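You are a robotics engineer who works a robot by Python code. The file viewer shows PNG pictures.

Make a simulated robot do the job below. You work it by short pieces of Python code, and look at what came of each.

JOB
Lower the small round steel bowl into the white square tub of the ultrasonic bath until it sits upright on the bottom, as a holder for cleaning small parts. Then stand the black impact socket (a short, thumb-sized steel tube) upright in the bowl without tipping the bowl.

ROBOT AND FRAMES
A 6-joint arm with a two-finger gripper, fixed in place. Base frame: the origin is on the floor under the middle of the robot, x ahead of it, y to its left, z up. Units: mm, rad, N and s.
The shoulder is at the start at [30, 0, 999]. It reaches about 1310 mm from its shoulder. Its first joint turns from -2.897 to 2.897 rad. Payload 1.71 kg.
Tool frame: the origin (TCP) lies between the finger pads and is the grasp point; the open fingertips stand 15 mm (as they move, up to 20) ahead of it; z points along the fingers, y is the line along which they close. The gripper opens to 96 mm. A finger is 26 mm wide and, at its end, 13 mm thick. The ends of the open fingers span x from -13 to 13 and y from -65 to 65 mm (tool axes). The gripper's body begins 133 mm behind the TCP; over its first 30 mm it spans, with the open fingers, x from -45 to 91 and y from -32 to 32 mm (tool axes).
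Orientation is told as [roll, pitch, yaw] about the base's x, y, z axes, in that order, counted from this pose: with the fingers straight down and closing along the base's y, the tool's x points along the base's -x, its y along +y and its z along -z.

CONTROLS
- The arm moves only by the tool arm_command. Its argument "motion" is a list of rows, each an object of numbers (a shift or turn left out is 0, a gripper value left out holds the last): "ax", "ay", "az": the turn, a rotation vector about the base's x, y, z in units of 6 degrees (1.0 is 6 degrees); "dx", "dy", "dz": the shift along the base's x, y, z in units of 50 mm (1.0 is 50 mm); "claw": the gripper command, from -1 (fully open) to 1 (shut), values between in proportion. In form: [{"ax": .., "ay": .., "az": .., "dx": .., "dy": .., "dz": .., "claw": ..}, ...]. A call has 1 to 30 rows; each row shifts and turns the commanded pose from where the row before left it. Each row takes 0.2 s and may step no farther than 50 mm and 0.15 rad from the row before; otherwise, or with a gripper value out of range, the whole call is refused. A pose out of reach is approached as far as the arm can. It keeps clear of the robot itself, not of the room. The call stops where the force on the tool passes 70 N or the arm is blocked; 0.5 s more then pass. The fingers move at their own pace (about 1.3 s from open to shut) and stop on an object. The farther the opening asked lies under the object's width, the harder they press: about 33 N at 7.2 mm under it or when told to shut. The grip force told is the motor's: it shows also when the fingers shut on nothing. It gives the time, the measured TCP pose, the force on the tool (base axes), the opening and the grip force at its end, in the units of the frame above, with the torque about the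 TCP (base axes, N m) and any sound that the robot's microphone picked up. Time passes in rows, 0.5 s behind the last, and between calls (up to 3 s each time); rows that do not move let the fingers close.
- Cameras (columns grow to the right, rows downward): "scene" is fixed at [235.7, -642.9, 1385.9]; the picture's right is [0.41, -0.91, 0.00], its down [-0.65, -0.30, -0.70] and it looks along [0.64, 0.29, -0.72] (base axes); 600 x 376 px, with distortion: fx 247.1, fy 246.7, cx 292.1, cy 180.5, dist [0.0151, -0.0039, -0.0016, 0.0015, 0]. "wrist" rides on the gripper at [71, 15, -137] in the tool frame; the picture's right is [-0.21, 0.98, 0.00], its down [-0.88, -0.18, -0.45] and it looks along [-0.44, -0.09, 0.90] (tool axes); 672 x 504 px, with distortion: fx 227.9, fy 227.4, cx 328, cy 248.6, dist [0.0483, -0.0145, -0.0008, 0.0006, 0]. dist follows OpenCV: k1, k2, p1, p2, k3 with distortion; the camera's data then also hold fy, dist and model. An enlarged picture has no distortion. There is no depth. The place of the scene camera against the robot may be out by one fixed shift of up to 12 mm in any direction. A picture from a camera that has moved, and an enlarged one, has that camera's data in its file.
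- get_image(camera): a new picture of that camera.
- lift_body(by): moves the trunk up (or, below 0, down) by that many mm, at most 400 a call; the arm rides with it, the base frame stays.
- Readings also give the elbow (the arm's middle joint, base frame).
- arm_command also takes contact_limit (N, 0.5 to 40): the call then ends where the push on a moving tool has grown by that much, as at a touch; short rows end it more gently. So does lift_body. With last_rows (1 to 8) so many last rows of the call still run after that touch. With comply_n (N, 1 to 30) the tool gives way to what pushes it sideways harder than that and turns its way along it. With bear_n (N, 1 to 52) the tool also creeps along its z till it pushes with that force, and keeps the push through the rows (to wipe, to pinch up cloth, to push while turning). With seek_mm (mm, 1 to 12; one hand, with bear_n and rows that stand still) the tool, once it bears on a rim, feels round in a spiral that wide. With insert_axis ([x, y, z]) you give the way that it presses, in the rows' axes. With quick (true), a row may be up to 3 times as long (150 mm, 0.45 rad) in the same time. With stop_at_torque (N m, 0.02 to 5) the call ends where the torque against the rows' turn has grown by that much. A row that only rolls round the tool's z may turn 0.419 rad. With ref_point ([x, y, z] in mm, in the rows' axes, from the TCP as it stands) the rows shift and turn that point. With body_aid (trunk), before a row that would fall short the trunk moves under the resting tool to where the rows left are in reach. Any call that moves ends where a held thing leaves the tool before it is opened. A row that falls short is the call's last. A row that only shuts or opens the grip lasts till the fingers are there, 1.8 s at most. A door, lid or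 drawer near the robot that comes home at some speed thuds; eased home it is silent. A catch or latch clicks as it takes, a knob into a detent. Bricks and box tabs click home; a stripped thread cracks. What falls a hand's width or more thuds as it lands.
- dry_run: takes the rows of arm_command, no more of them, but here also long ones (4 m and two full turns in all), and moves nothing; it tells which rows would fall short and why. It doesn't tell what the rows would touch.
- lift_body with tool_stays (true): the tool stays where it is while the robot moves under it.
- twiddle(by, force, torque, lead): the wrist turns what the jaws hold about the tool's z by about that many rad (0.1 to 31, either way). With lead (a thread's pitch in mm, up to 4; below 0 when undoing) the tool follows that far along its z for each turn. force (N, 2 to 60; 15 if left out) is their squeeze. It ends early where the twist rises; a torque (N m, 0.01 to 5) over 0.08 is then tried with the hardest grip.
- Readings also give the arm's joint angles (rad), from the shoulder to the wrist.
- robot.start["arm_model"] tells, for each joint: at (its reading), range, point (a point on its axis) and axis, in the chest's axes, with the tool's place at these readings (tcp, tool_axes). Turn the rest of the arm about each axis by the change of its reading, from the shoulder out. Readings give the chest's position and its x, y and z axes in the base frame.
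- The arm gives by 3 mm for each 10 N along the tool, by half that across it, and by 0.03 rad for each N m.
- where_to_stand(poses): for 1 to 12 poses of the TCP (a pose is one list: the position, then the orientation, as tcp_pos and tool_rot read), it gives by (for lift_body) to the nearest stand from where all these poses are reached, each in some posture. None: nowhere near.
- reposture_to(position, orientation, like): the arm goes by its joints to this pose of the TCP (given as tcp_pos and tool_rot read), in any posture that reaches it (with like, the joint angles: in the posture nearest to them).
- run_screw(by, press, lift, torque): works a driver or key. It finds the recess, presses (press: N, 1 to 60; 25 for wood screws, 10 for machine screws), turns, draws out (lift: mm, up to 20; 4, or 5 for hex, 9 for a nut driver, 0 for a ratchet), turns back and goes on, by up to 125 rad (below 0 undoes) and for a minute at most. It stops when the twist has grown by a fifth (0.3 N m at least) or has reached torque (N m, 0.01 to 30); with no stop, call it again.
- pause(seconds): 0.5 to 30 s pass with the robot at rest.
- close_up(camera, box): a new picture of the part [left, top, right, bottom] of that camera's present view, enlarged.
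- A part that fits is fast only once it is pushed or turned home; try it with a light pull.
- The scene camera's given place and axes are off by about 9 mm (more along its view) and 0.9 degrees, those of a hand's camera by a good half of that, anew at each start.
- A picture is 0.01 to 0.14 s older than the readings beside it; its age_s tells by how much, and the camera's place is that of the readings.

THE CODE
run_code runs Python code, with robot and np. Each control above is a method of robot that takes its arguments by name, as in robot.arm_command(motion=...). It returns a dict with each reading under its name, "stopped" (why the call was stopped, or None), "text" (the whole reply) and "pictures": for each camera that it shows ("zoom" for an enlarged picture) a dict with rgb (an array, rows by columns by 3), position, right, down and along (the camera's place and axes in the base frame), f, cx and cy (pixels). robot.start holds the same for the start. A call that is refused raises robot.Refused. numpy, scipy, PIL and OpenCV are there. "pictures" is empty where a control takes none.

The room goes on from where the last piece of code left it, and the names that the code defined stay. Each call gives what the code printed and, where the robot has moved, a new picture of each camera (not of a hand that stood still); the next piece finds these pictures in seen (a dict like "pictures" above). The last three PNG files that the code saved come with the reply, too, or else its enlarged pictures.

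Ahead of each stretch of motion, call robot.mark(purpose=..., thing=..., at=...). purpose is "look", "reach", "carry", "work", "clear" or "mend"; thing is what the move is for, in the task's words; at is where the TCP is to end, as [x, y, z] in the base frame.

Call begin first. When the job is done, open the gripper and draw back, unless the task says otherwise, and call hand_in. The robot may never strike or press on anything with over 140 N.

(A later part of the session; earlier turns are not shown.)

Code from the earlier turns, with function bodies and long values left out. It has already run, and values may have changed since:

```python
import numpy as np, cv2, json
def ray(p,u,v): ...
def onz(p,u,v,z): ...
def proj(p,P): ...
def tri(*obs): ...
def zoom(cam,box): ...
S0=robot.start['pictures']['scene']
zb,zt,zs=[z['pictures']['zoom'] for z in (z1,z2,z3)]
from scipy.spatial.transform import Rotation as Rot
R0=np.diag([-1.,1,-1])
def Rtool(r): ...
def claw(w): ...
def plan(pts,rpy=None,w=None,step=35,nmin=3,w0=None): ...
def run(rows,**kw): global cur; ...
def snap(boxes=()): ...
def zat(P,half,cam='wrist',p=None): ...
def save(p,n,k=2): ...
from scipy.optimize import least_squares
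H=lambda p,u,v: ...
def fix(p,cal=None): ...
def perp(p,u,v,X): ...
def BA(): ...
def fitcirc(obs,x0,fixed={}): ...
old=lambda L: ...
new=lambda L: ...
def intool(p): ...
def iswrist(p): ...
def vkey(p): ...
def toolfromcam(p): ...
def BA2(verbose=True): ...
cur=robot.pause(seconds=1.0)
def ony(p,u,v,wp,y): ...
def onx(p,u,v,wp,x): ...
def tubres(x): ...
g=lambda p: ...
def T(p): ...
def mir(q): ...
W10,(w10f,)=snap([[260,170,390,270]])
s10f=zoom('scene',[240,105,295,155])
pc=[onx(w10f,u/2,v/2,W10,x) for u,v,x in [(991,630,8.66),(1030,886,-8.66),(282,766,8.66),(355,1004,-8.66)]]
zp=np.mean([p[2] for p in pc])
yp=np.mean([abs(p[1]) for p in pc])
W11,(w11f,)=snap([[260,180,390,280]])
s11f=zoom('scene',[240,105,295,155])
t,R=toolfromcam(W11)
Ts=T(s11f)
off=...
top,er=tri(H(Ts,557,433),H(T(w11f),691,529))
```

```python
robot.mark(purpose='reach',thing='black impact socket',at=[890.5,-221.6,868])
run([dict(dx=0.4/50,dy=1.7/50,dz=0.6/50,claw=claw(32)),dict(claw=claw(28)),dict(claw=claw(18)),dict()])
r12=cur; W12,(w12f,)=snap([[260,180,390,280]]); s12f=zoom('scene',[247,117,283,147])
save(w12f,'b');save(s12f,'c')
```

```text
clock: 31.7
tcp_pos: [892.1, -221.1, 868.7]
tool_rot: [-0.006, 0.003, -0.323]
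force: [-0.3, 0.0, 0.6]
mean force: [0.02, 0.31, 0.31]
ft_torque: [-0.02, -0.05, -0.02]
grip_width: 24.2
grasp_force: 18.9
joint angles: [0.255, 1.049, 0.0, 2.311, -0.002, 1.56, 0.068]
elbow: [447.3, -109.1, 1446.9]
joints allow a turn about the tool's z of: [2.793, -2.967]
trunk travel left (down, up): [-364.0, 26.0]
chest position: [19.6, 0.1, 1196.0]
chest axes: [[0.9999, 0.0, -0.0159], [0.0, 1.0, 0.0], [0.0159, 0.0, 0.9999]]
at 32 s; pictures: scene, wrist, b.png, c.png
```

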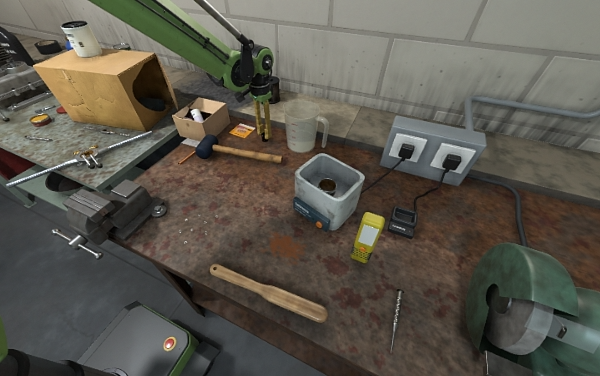

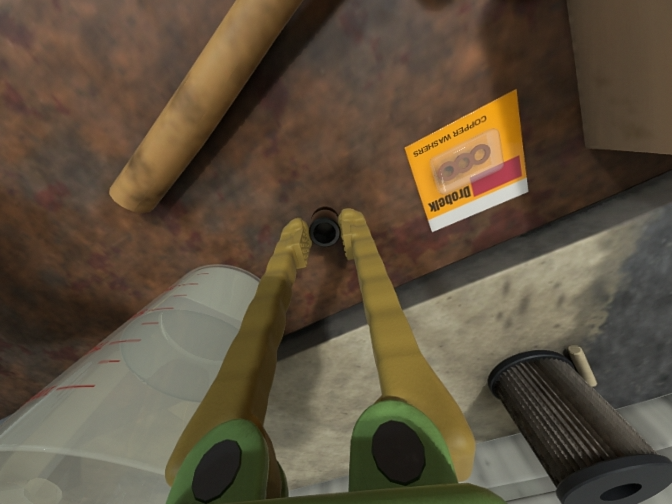

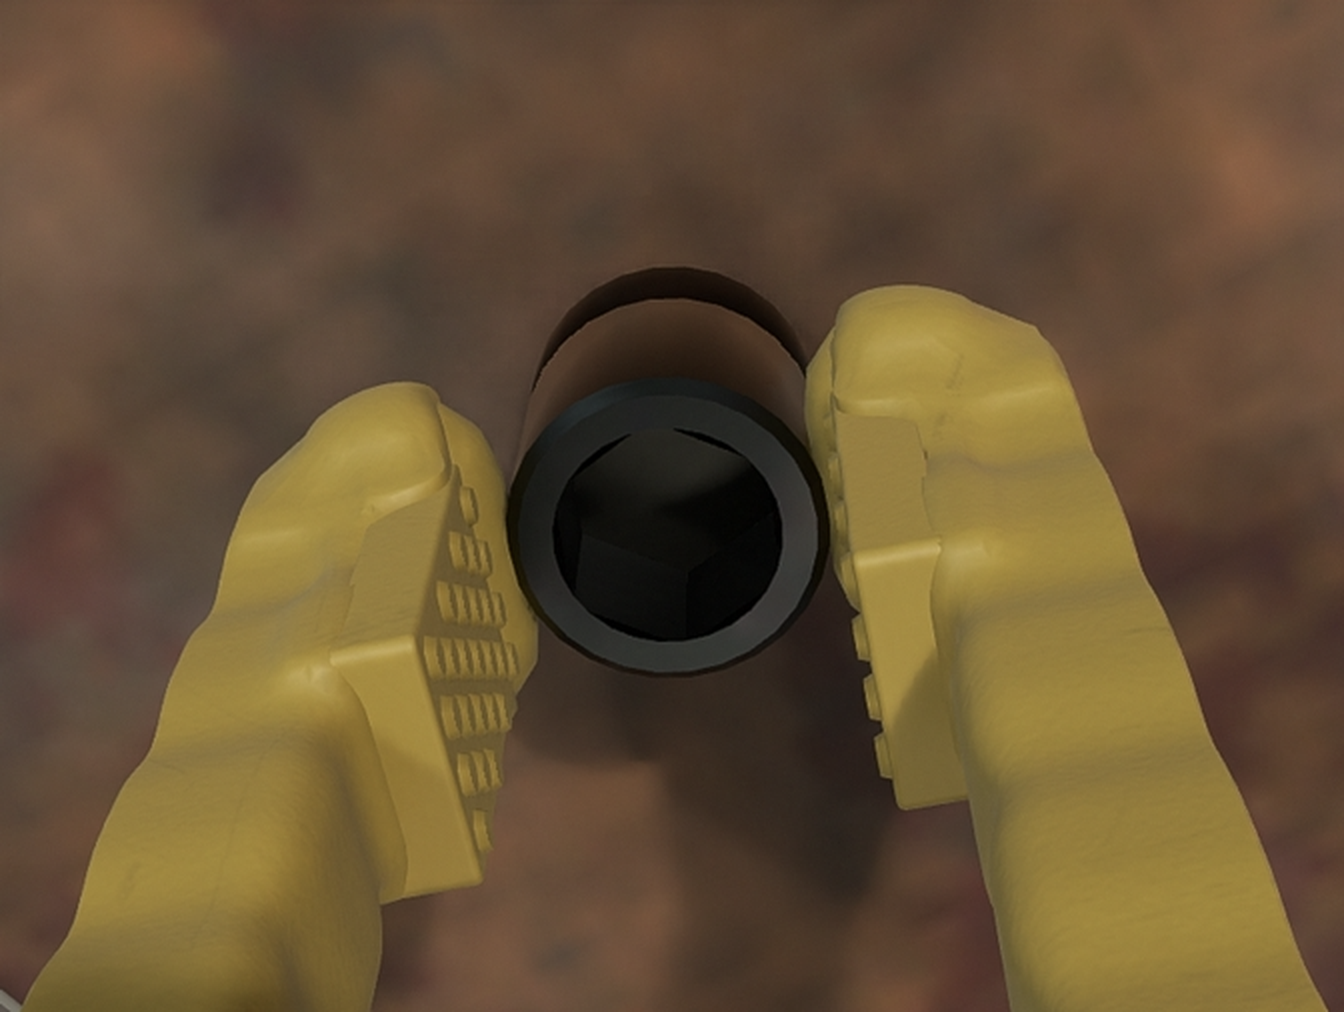

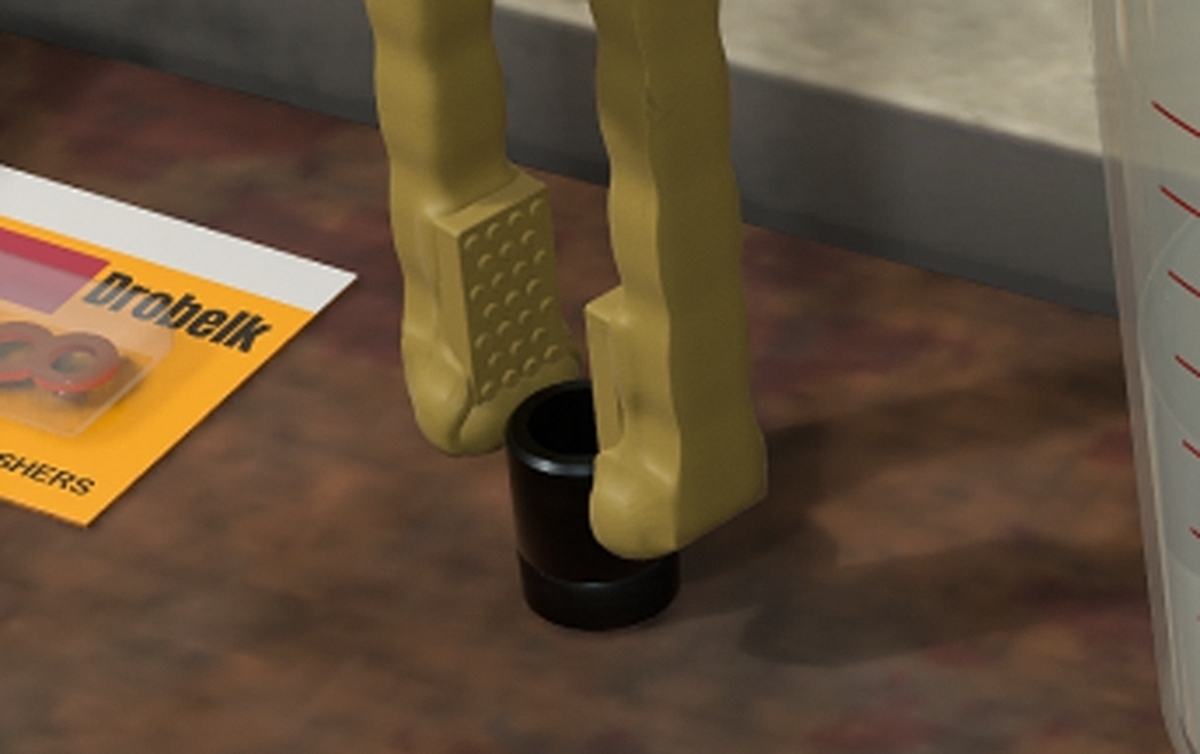

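```python
robot.mark(purpose='carry',thing='black impact socket',at=[686,-532,935])
run(plan([np.array(cur['tcp_pos'])+[-1,0,20]],step=12))
W13,(w13f,)=snap([[260,180,390,280]]); s13f=zoom('scene',[247,112,283,147])
save(np.dstack([g(w12f),g(w13f),g(w13f)]),'b');save(s13f,'c',1)
```

```text
clock: 32.8
tcp_pos: [890.6, -220.8, 889.2]
tool_rot: [-0.006, 0.003, -0.323]
force: [-0.2, 0.1, -0.2]
ft_torque: [-0.03, 0.0, 0.0]
grip_width: 24.2
grasp_force: 19.1
joint angles: [0.255, 1.018, 0.0, 2.29, -0.002, 1.56, 0.07]
elbow: [441.1, -106.2, 1457.2]
joints allow a turn about the tool's z of: [2.793, -2.967]
trunk travel left (down, up): [-364.0, 26.0]
chest position: [19.5, 0.1, 1196.1]
chest axes: [[0.9999, 0.0, -0.0158], [0.0, 1.0, 0.0], [0.0158, 0.0, 0.9999]]
at 33 s; pictures: scene, wrist, b.png, c.png
```

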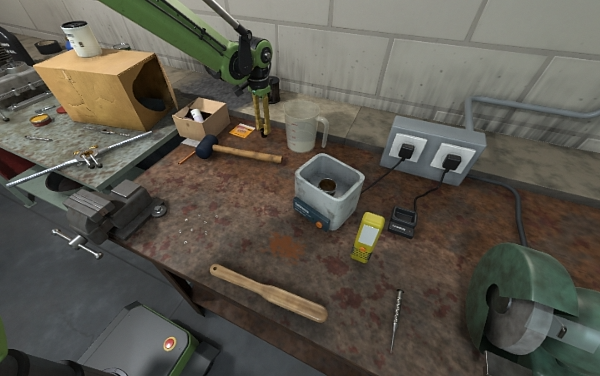

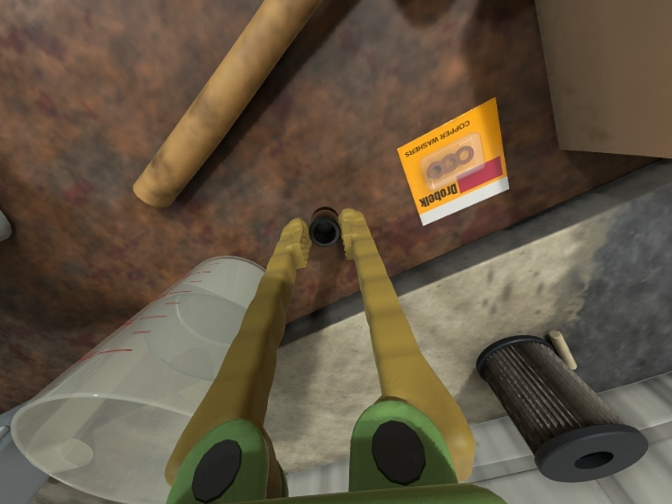

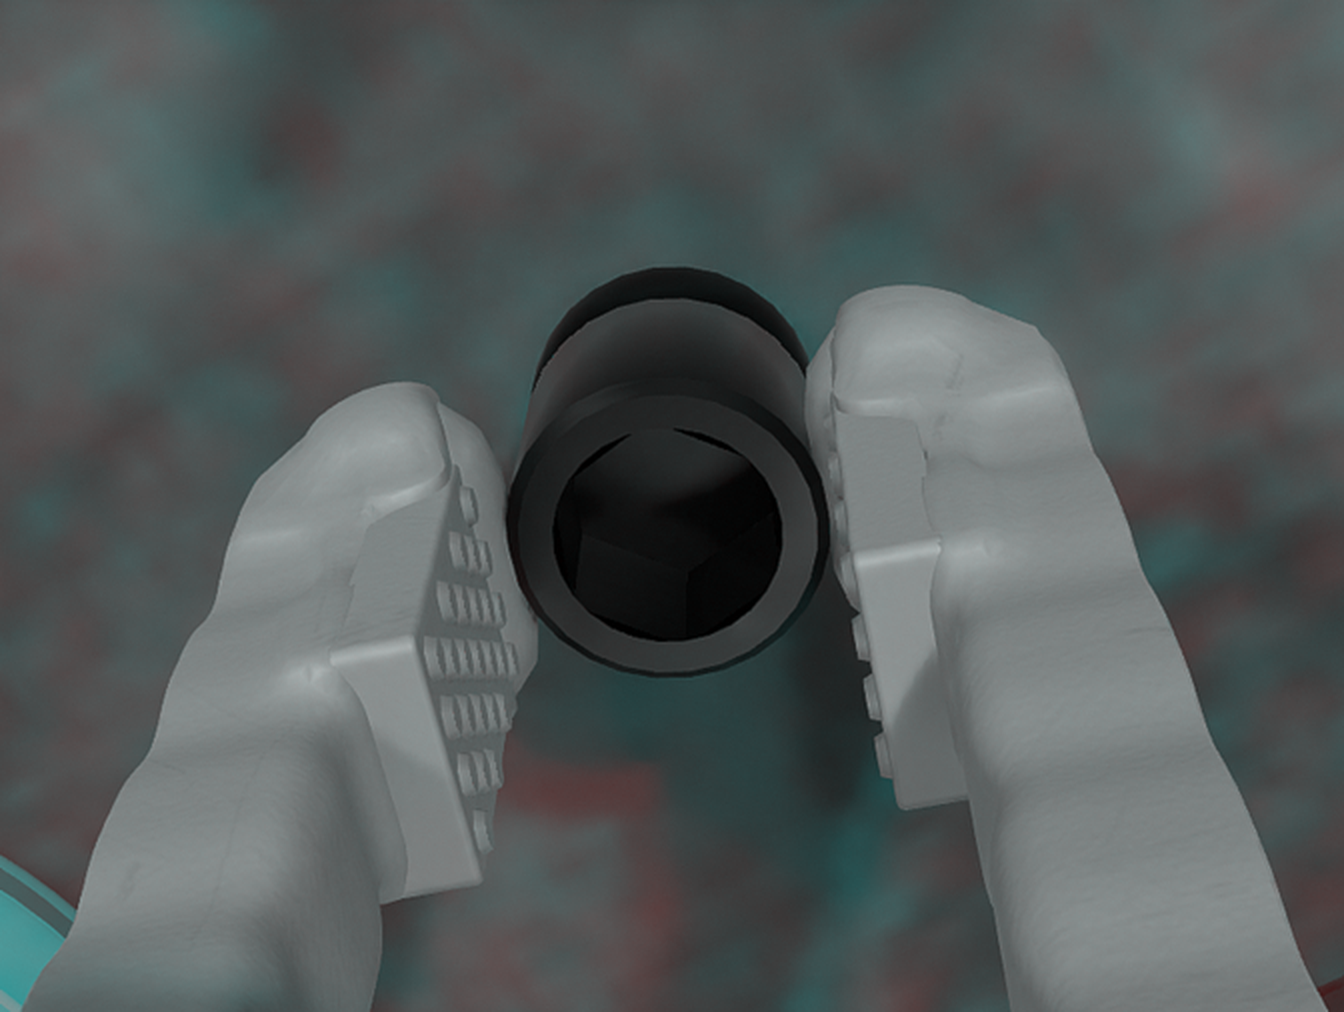

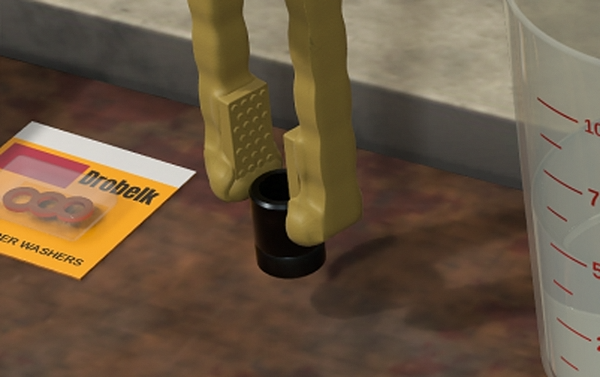

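```python
rows=plan([[845,-240,955],[760,-360,1015],[700,-490,1018],[686,-531.5,996],[686,-532,972]],step=32)
dr=robot.dry_run(motion=rows)['text'];print(dr,len(rows))
assert 'every row' in dr
robot.mark(purpose='carry',thing='black impact socket',at=[686,-532,935])
run(rows+[dict()])
W14,(w14f,)=snap([[260,180,390,280]]); s14f=zoom('scene',[285,148,372,205])
save(np.dstack([g(w13f),g(w14f),g(w14f)]),'a',1);save(w14f,'b');save(s14f,'c')
```

```text
every row is in reach 17
clock: 36.9
tcp_pos: [685.4, -531.7, 972.8]
tool_rot: [-0.005, 0.002, -0.326]
force: [-0.2, -0.2, -0.4]
ft_torque: [0.01, -0.02, -0.04]
grip_width: 24.2
grasp_force: 19.7
joint angles: [0.695, 0.846, 0.0, 2.258, 0.003, 1.56, -0.372]
elbow: [314.8, -238.3, 1527.5]
joints allow a turn about the tool's z of: [3.316, -2.618]
trunk travel left (down, up): [-364.0, 26.0]
chest position: [19.5, 0.0, 1196.0]
chest axes: [[0.9999, 0.0, -0.0158], [0.0, 1.0, 0.0001], [0.0158, -0.0001, 0.9999]]
at 37 s; pictures: scene, wrist, a.png, b.png, c.png
```

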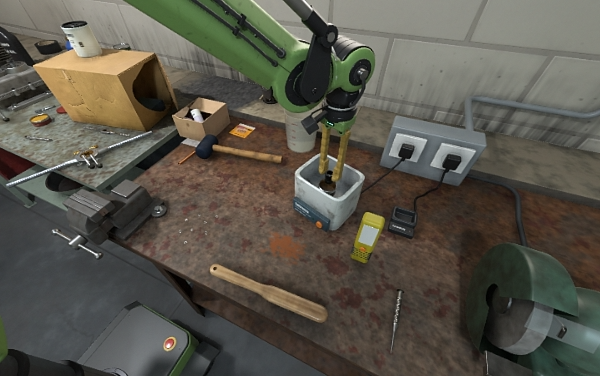

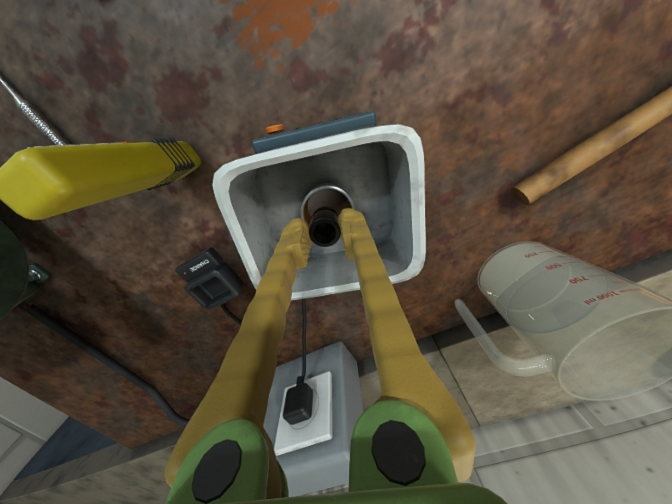

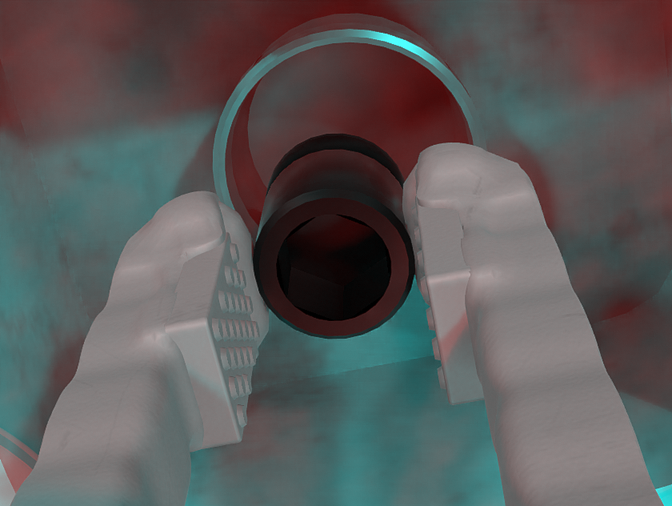

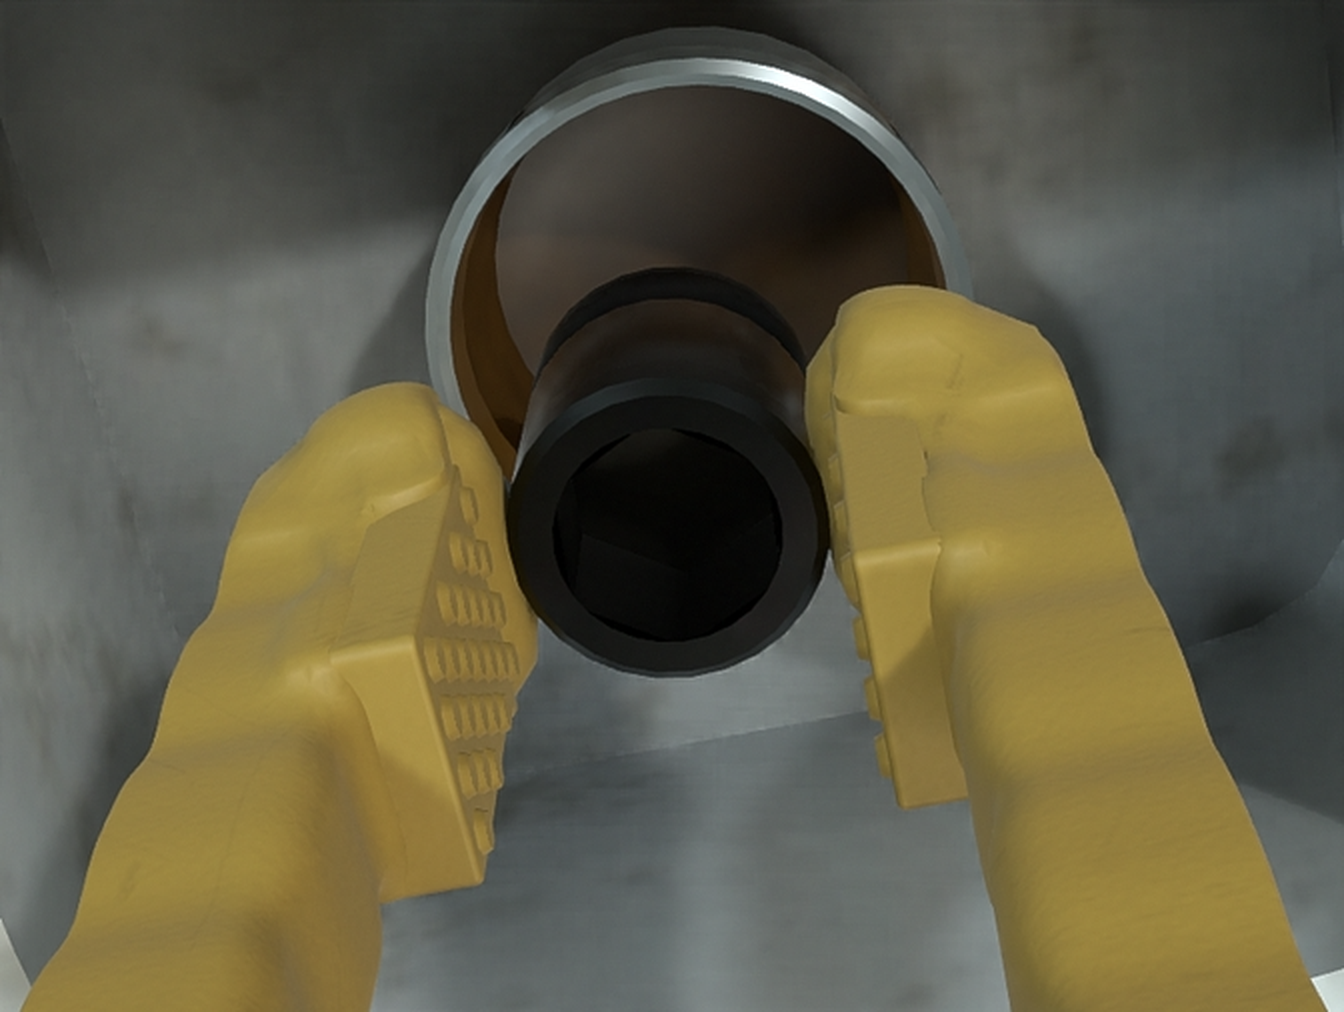

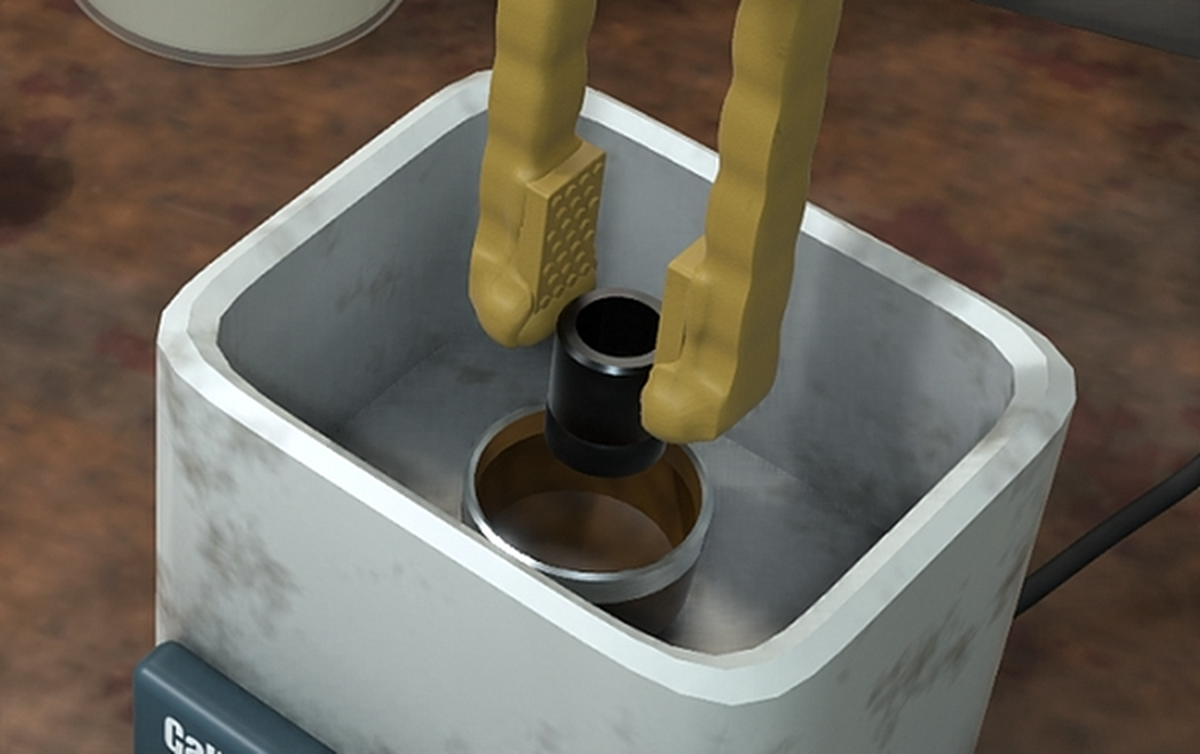

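```python
t,R=toolfromcam(W14)
in14=[H(w14f,*q) for q in [(450,320),(700,85),(945,285),(530,150),(870,148)]]+[H(s14f,*q) for q in [(474,480),(703,495),(590,572)]]
c14,er=fitcirc(in14,[686,-532,908,23]); sk=t+R@onz(*H(T(w14f),668,534),20.3)
print(c14,er,t,sk); dxy=c14[:2]-sk[:2]; print(dxy)
assert np.linalg.norm(dxy)<4
robot.mark(purpose='carry',thing='black impact socket',at=[float(cur['tcp_pos'][0]+dxy[0]),float(cur['tcp_pos'][1]+dxy[1]),935])
run(plan([np.r_[np.array(cur['tcp_pos'][:2])+dxy,943]],step=12))
run([dict(dz=-1.2/50) for _ in range(12)],contact_limit=2.5)
W15,(w15f,)=snap([[260,180,390,280]]); s15f=zoom('scene',[305,162,352,200])
save(np.dstack([g(w14f),g(w15f),g(w15f)]),'a',1);save(w15f,'b');save(s15f,'c')
```

```text
[ 684.71 -531.52  907.78   22.92] 0.45 [ 683.8  -533.1   973.06] [ 683.74 -533.16  952.76]
[0.97 1.64]
clock: 38.3
tcp_pos: [686.6, -531.3, 942.4]
tool_rot: [-0.007, 0.001, -0.323]
force: [0.0, 0.1, -0.8]
ft_torque: [-0.03, -0.02, 0.0]
grip_width: 24.2
grasp_force: 18.9
joint angles: [0.693, 0.883, 0.0, 2.302, 0.003, 1.56, -0.368]
elbow: [326.3, -247.6, 1515.6]
joints allow a turn about the tool's z of: [3.316, -2.618]
trunk travel left (down, up): [-364.0, 26.0]
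chest position: [19.4, 0.0, 1196.0]
chest axes: [[0.9999, 0.0, -0.0157], [0.0, 1.0, 0.0001], [0.0157, -0.0001, 0.9999]]
clock: 40.0
tcp_pos: [685.5, -529.2, 937.0]
tool_rot: [-0.007, 0.001, -0.323]
force: [-0.1, -0.3, 0.7]
ft_torque: [-0.02, -0.06, 0.0]
grip_width: 24.2
grasp_force: 19.2
joint angles: [0.691, 0.892, 0.0, 2.309, 0.003, 1.56, -0.368]
elbow: [329.4, -248.4, 1510.5]
joints allow a turn about the tool's z of: [3.316, -2.618]
trunk travel left (down, up): [-364.0, 26.0]
chest position: [19.5, 0.0, 1196.0]
chest axes: [[0.9999, 0.0, -0.0158], [0.0, 1.0, 0.0001], [0.0158, -0.0001, 0.9999]]
stopped in row 6: the force on the tool changed by as much as was asked; the commanded pose now lies on the row's line, as far along as the tool got
at 40 s; pictures: scene, wrist, a.png, b.png, c.png
```

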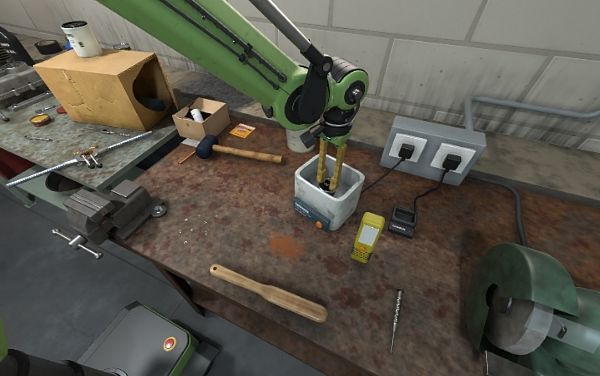

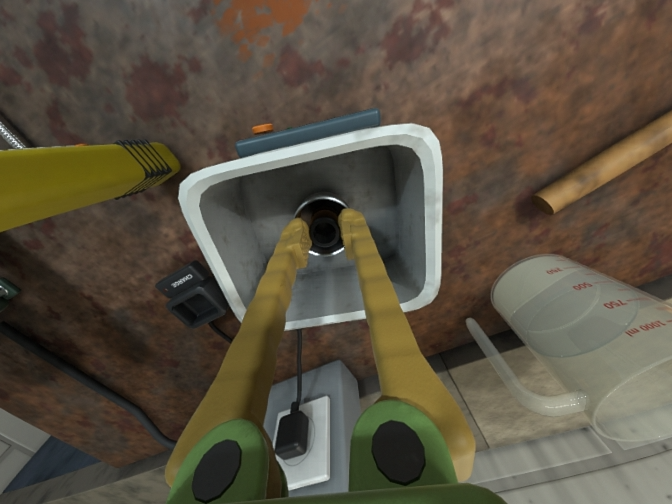

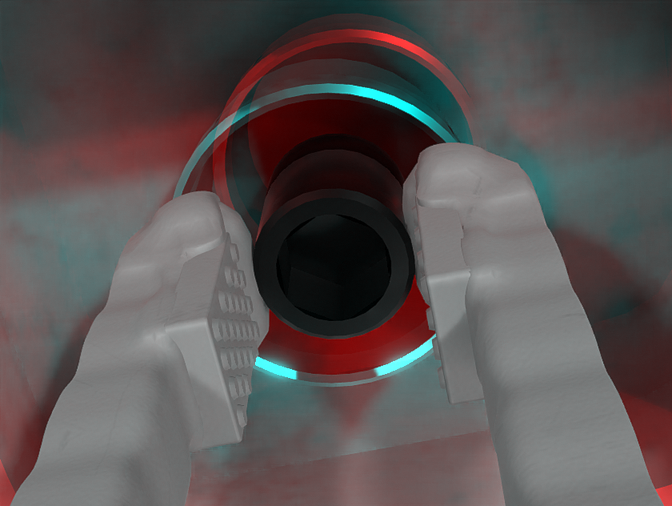

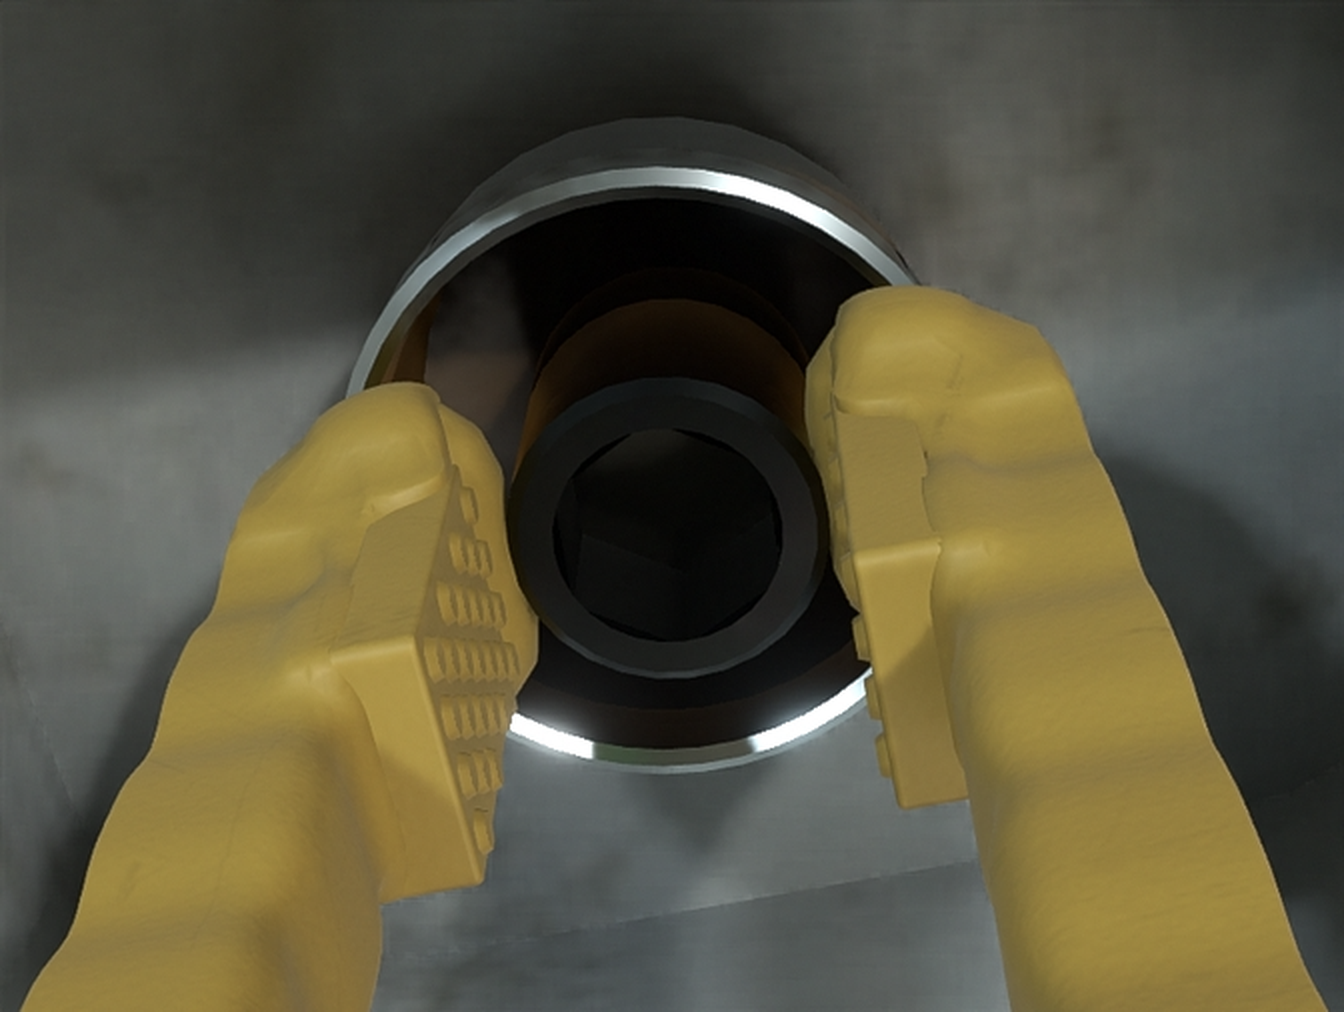

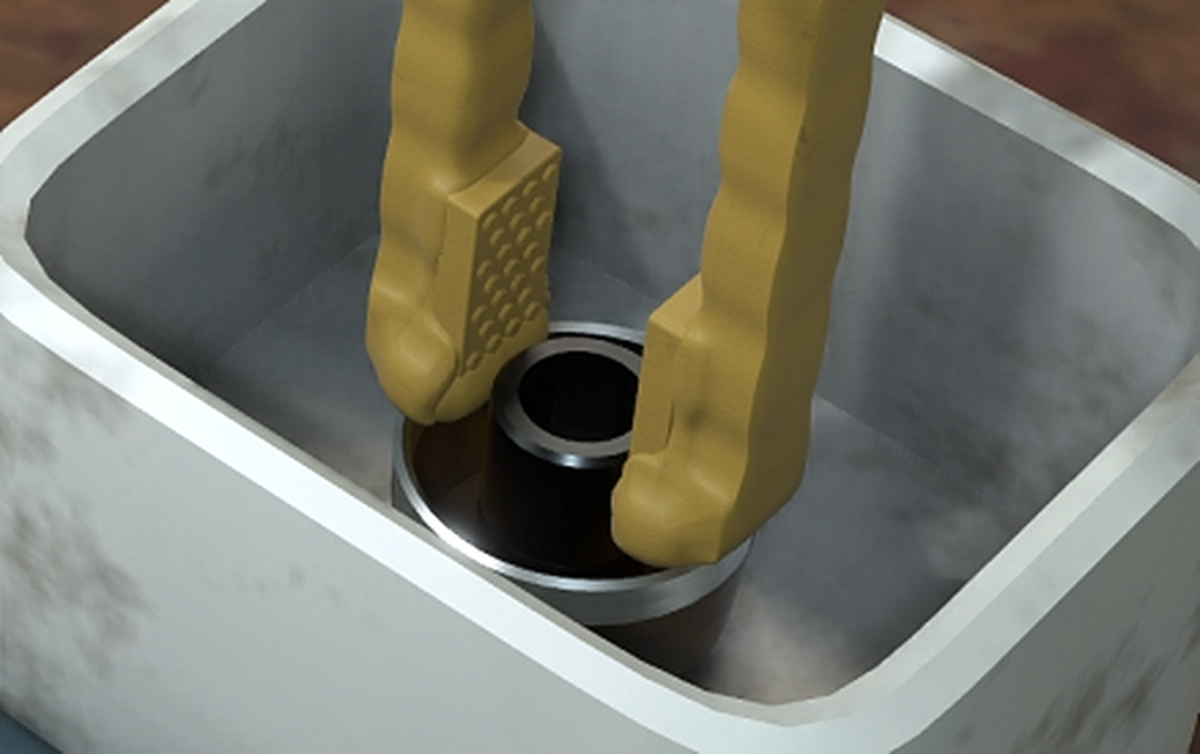

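```python
t,R=toolfromcam(W15)
top15,er=tri(H(fix(s15f),580,396),H(fix(w15f),668,534))
in15=[H(w15f,*q) for q in [(660,199),(470,266),(850,250),(665,748)]]+[H(s14f,*q) for q in [(474,480),(703,495),(590,572)]]
c15,e2=fitcirc(in15,[686,-532,908,23]); gap=top15[2]-30-(c15[2]-23.0); print(top15,er,c15,e2,'gap',gap)
assert gap<3.5
robot.mark(purpose='clear',thing='black impact socket',at=[685.5,-529.5,1020])
run([dict(claw=claw(24)),dict(claw=claw(30)),dict(),dict(dz=3/50),dict(dz=6/50),dict(dz=10/50,claw=claw(40)),dict(dz=16/50,claw=claw(50)),dict(dz=20/50,claw=claw(60)),dict(dz=18/50,claw=claw(78)),dict(dz=10/50,claw=-1)])
W16,(w16f,)=snap([[260,150,390,250]]); s16f=zoom('scene',[305,162,352,200])
save(w16f,'b');save(s16f,'c')
```

```text
[ 686.5 -530.   916.3] [0.2, 0.2] [ 686.92 -530.83  905.21   23.05] 0.8 gap 4.093842230187988
Traceback (most recent call last):
  File "code36", line 6, in <module>
    assert gap<3.5
           ^^^^^^^
AssertionError
at 40 s; pictures: none, as the robot has not moved
```

```python
print(t)
def fitT(obs,x0,fixed={}):
    def res(x):
        x=x.copy()
        for k,v in fixed.items(): x[k]=v
        return [np.linalg.norm(onz(p,u,v,x[2])[:2]-x[:2])-x[3] for p,u,v in obs]
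    s=least_squares(res,np.array(x0,float)); x=s.x
    for k,v in fixed.items(): x[k]=v
    return x,s.fun
Tw=T(w15f)
pc=np.array([onx(w15f,u/2,v/2,W15,x) for u,v,x in [(852,553,8.66),(900,808,-8.66),(415,638,8.66),(483,883,-8.66)]]);print(pc)
zp=pc[:,2].mean();yp=np.abs(pc[:,1]).mean()
Ts=T(s15f)
off=np.array([perp(*H(Ts,u,v),np.array(Xp)) for u,v,Xp in [(476,217,[8.66,yp,zp]),(561,149,[-8.66,yp,zp]),(649,316,[8.66,-yp,zp])]]);print(off)
Ts['position']=Ts['position']+off.mean(0); Ts2=T(s14f); Ts2['position']=Ts['position']
print('socket top',tri(H(Ts,580,396),H(Tw,668,534)))
ow=[H(Tw,*q) for q in [(660,199),(470,263),(850,250),(665,748),(367,385),(520,713),(840,684)]]
os_=[H(Ts2,*q) for q in [(474,480),(703,495),(590,572)]]+[H(Ts,402,440),H(Ts,580,333),H(Ts,590,577)]
print(fitT(ow,[0,0,30,22.85],{3:22.85}));print(fitT(ow+os_,[0,0,30,22.85]))
for h in (28,30,32): print(h,onz(*H(Tw,678,267),20.3+h))
s15g=zoom('scene',[314,172,342,197]); im=(255*(s15g['rgb']/255.)**0.5).astype(np.uint8); save(im,'c')
save((255*(w15f['rgb']/255.)**0.5).astype(np.uint8),'b')
```

```text
[ 686.38 -529.69  936.84]
[[  8.66  13.6   -9.33]
 [ -8.66  13.6  -10.39]
 [  8.66 -13.4   -9.92]
 [ -8.66 -13.37 -10.65]]
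[[ 0.06  0.25 -0.1 ]
 [ 0.33  0.5   0.01]
 [ 0.39  0.57  0.04]]
socket top (array([ 0. ,  0. , 20.1]), [0.0, 0.0])
(array([ 0.22, -0.9 , 29.79, 22.85]), array([-0.45, -0.54,  0.64,  0.15,  0.54, -0.05, -0.36]))
(array([ 0.03, -0.94, 30.25, 22.94]), array([-0.46, -0.55,  0.62,  0.12,  0.53, -0.08, -0.4 , -0.43,  0.26,
        0.24,  0.66, -0.13, -0.39]))
28 [11.59  2.88 48.3 ]
30 [11.02  2.74 50.3 ]
32 [10.45  2.6  52.3 ]
at 40 s; pictures: c.png, b.png
```

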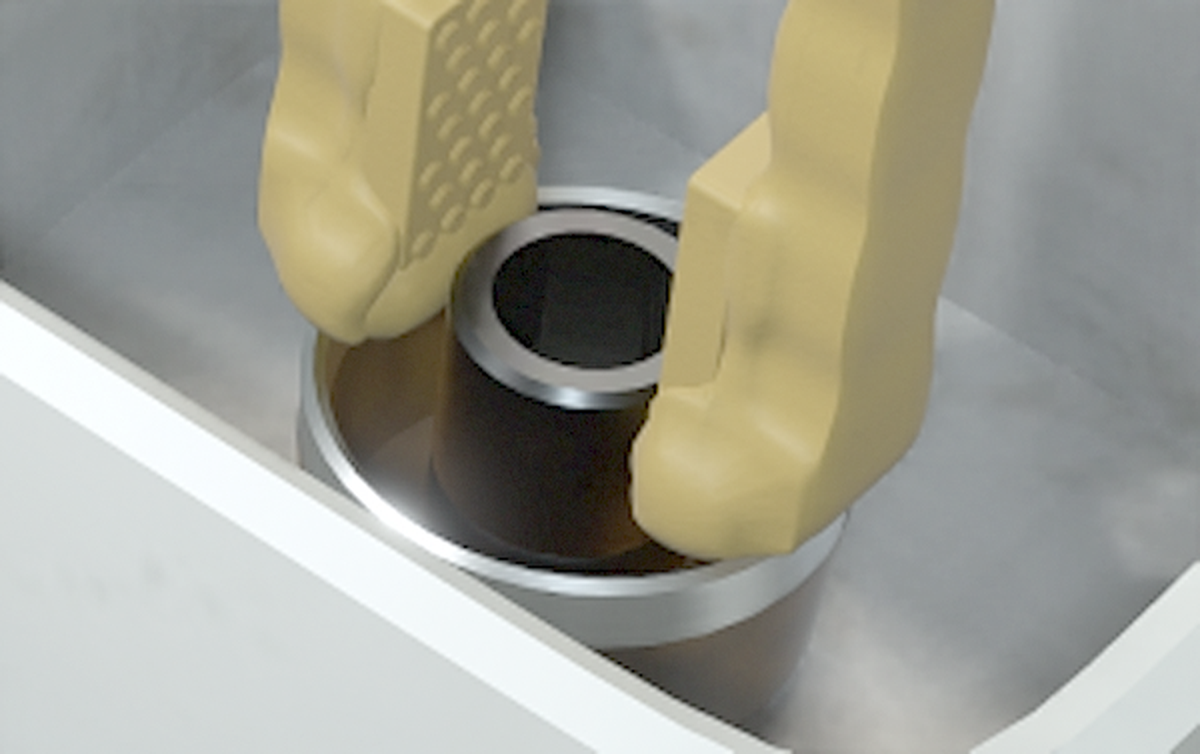

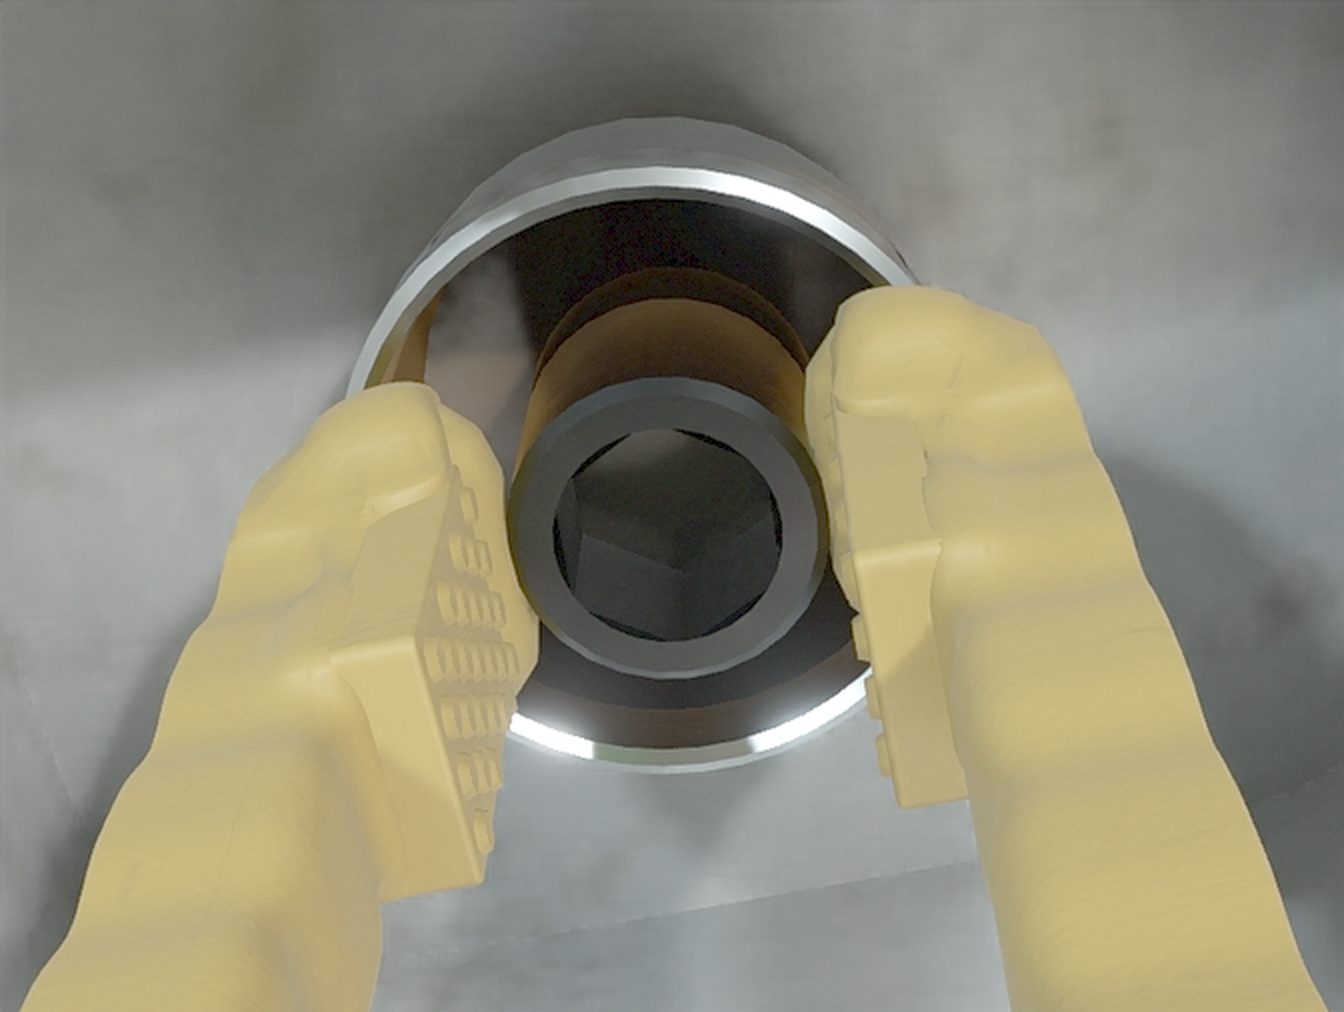

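```python
robot.mark(purpose='clear',thing='black impact socket',at=[685.5,-529.5,1030])
run([dict(claw=claw(24)),dict(claw=claw(30)),dict(),dict(dz=3/50),dict(dz=7/50),dict(dz=12/50,claw=claw(38)),dict(dz=18/50,claw=claw(48)),dict(dz=22/50,claw=claw(60)),dict(dz=20/50,claw=claw(78)),dict(dz=11/50,claw=-1)])
W16,(w16f,)=snap([[270,155,380,240]]); s16f=zoom('scene',[305,162,352,200])
save(w16f,'b');save(s16f,'c')
```

```text
clock: 42.7
tcp_pos: [686.4, -530.5, 1029.6]
tool_rot: [-0.001, 0.007, -0.323]
force: [0.1, -0.6, -0.5]
ft_torque: [0.0, 0.02, -0.03]
grip_width: 95.5
grasp_force: 0.0
joint angles: [0.693, 0.775, 0.0, 2.171, 0.005, 1.564, -0.368]
elbow: [299.0, -222.3, 1555.1]
joints allow a turn about the tool's z of: [3.316, -2.618]
trunk travel left (down, up): [-364.0, 26.0]
chest position: [19.5, 0.0, 1196.0]
chest axes: [[0.9999, 0.0, -0.0158], [0.0, 1.0, 0.0001], [0.0158, -0.0001, 0.9999]]
at 43 s; pictures: scene, wrist, b.png, c.png
```

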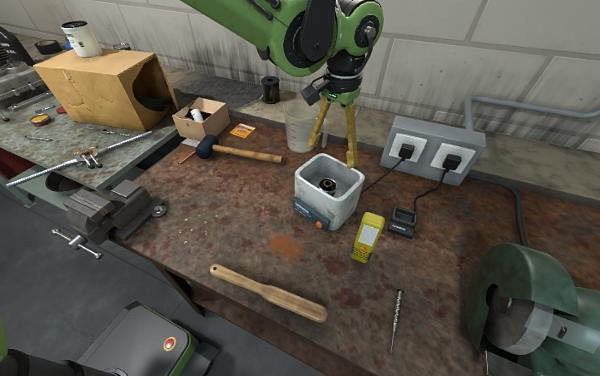

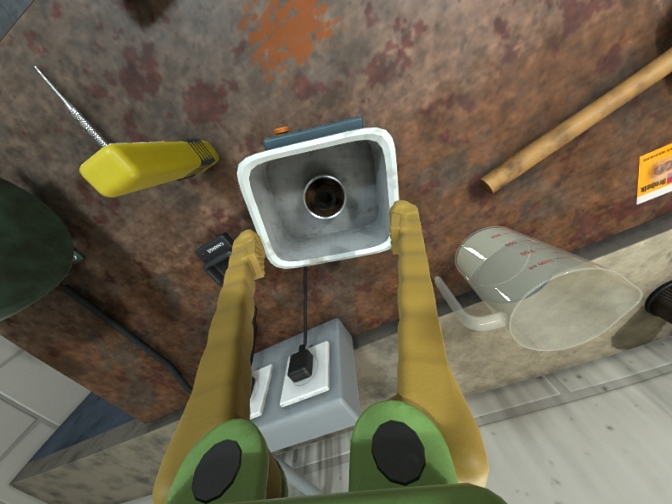

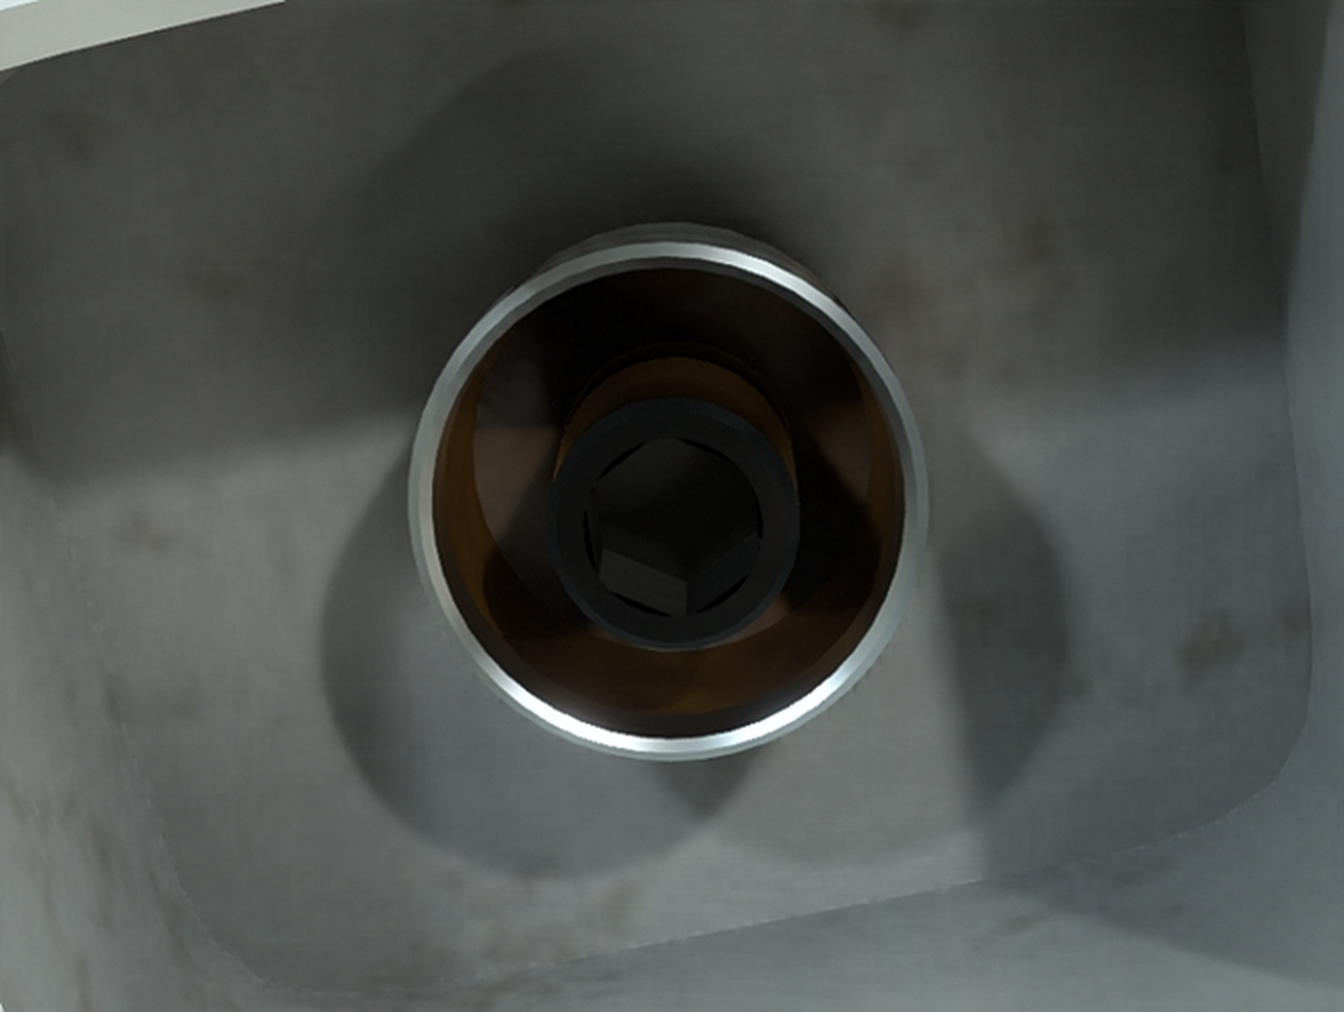

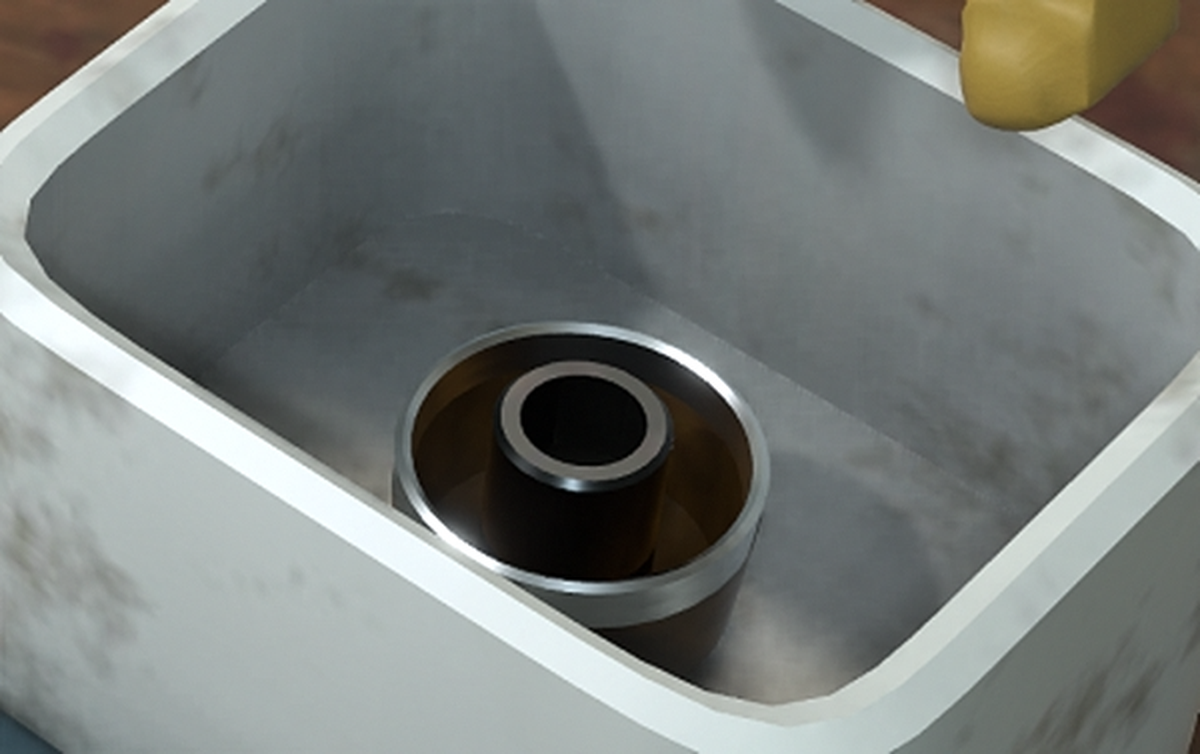

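```python
print('socket top now',tri(H(fix(s16f),583,421),H(fix(w16f),673,527)),'before release',top15)
cur=robot.pause(seconds=1.0); print(cur['text'])
S9=robot.get_image(camera='scene')['pictures']['scene']; zt2=zoom('scene',[280,140,380,240])
save(np.dstack([g(S0),g(S9),g(S9)]),'a'); save(np.hstack([zt['rgb'],zt2['rgb']]),'b',1)
```

```text
socket top now (array([ 686.5, -530.8,  912. ]), [0.3, 0.3]) before release [ 686.5 -530.   916.3]
clock: 43.7
tcp_pos: [686.5, -530.5, 1029.3]
tool_rot: [-0.001, 0.007, -0.323]
force: [-0.3, 0.5, 0.4]
mean force: [0.19, 0.02, -0.06]
ft_torque: [-0.04, 0.01, 0.02]
grip_width: 95.5
grasp_force: 0.1
joint angles: [0.693, 0.775, 0.0, 2.171, 0.005, 1.564, -0.368]
elbow: [297.9, -222.6, 1552.5]
trunk travel left (down, up): [-364.0, 26.0]
chest position: [19.5, 0.0, 1196.0]
chest axes: [[0.9999, 0.0, -0.0158], [0.0, 1.0, 0.0001], [0.0158, -0.0001, 0.9999]]
at 44 s; pictures: scene, wrist, a.png, b.png
```

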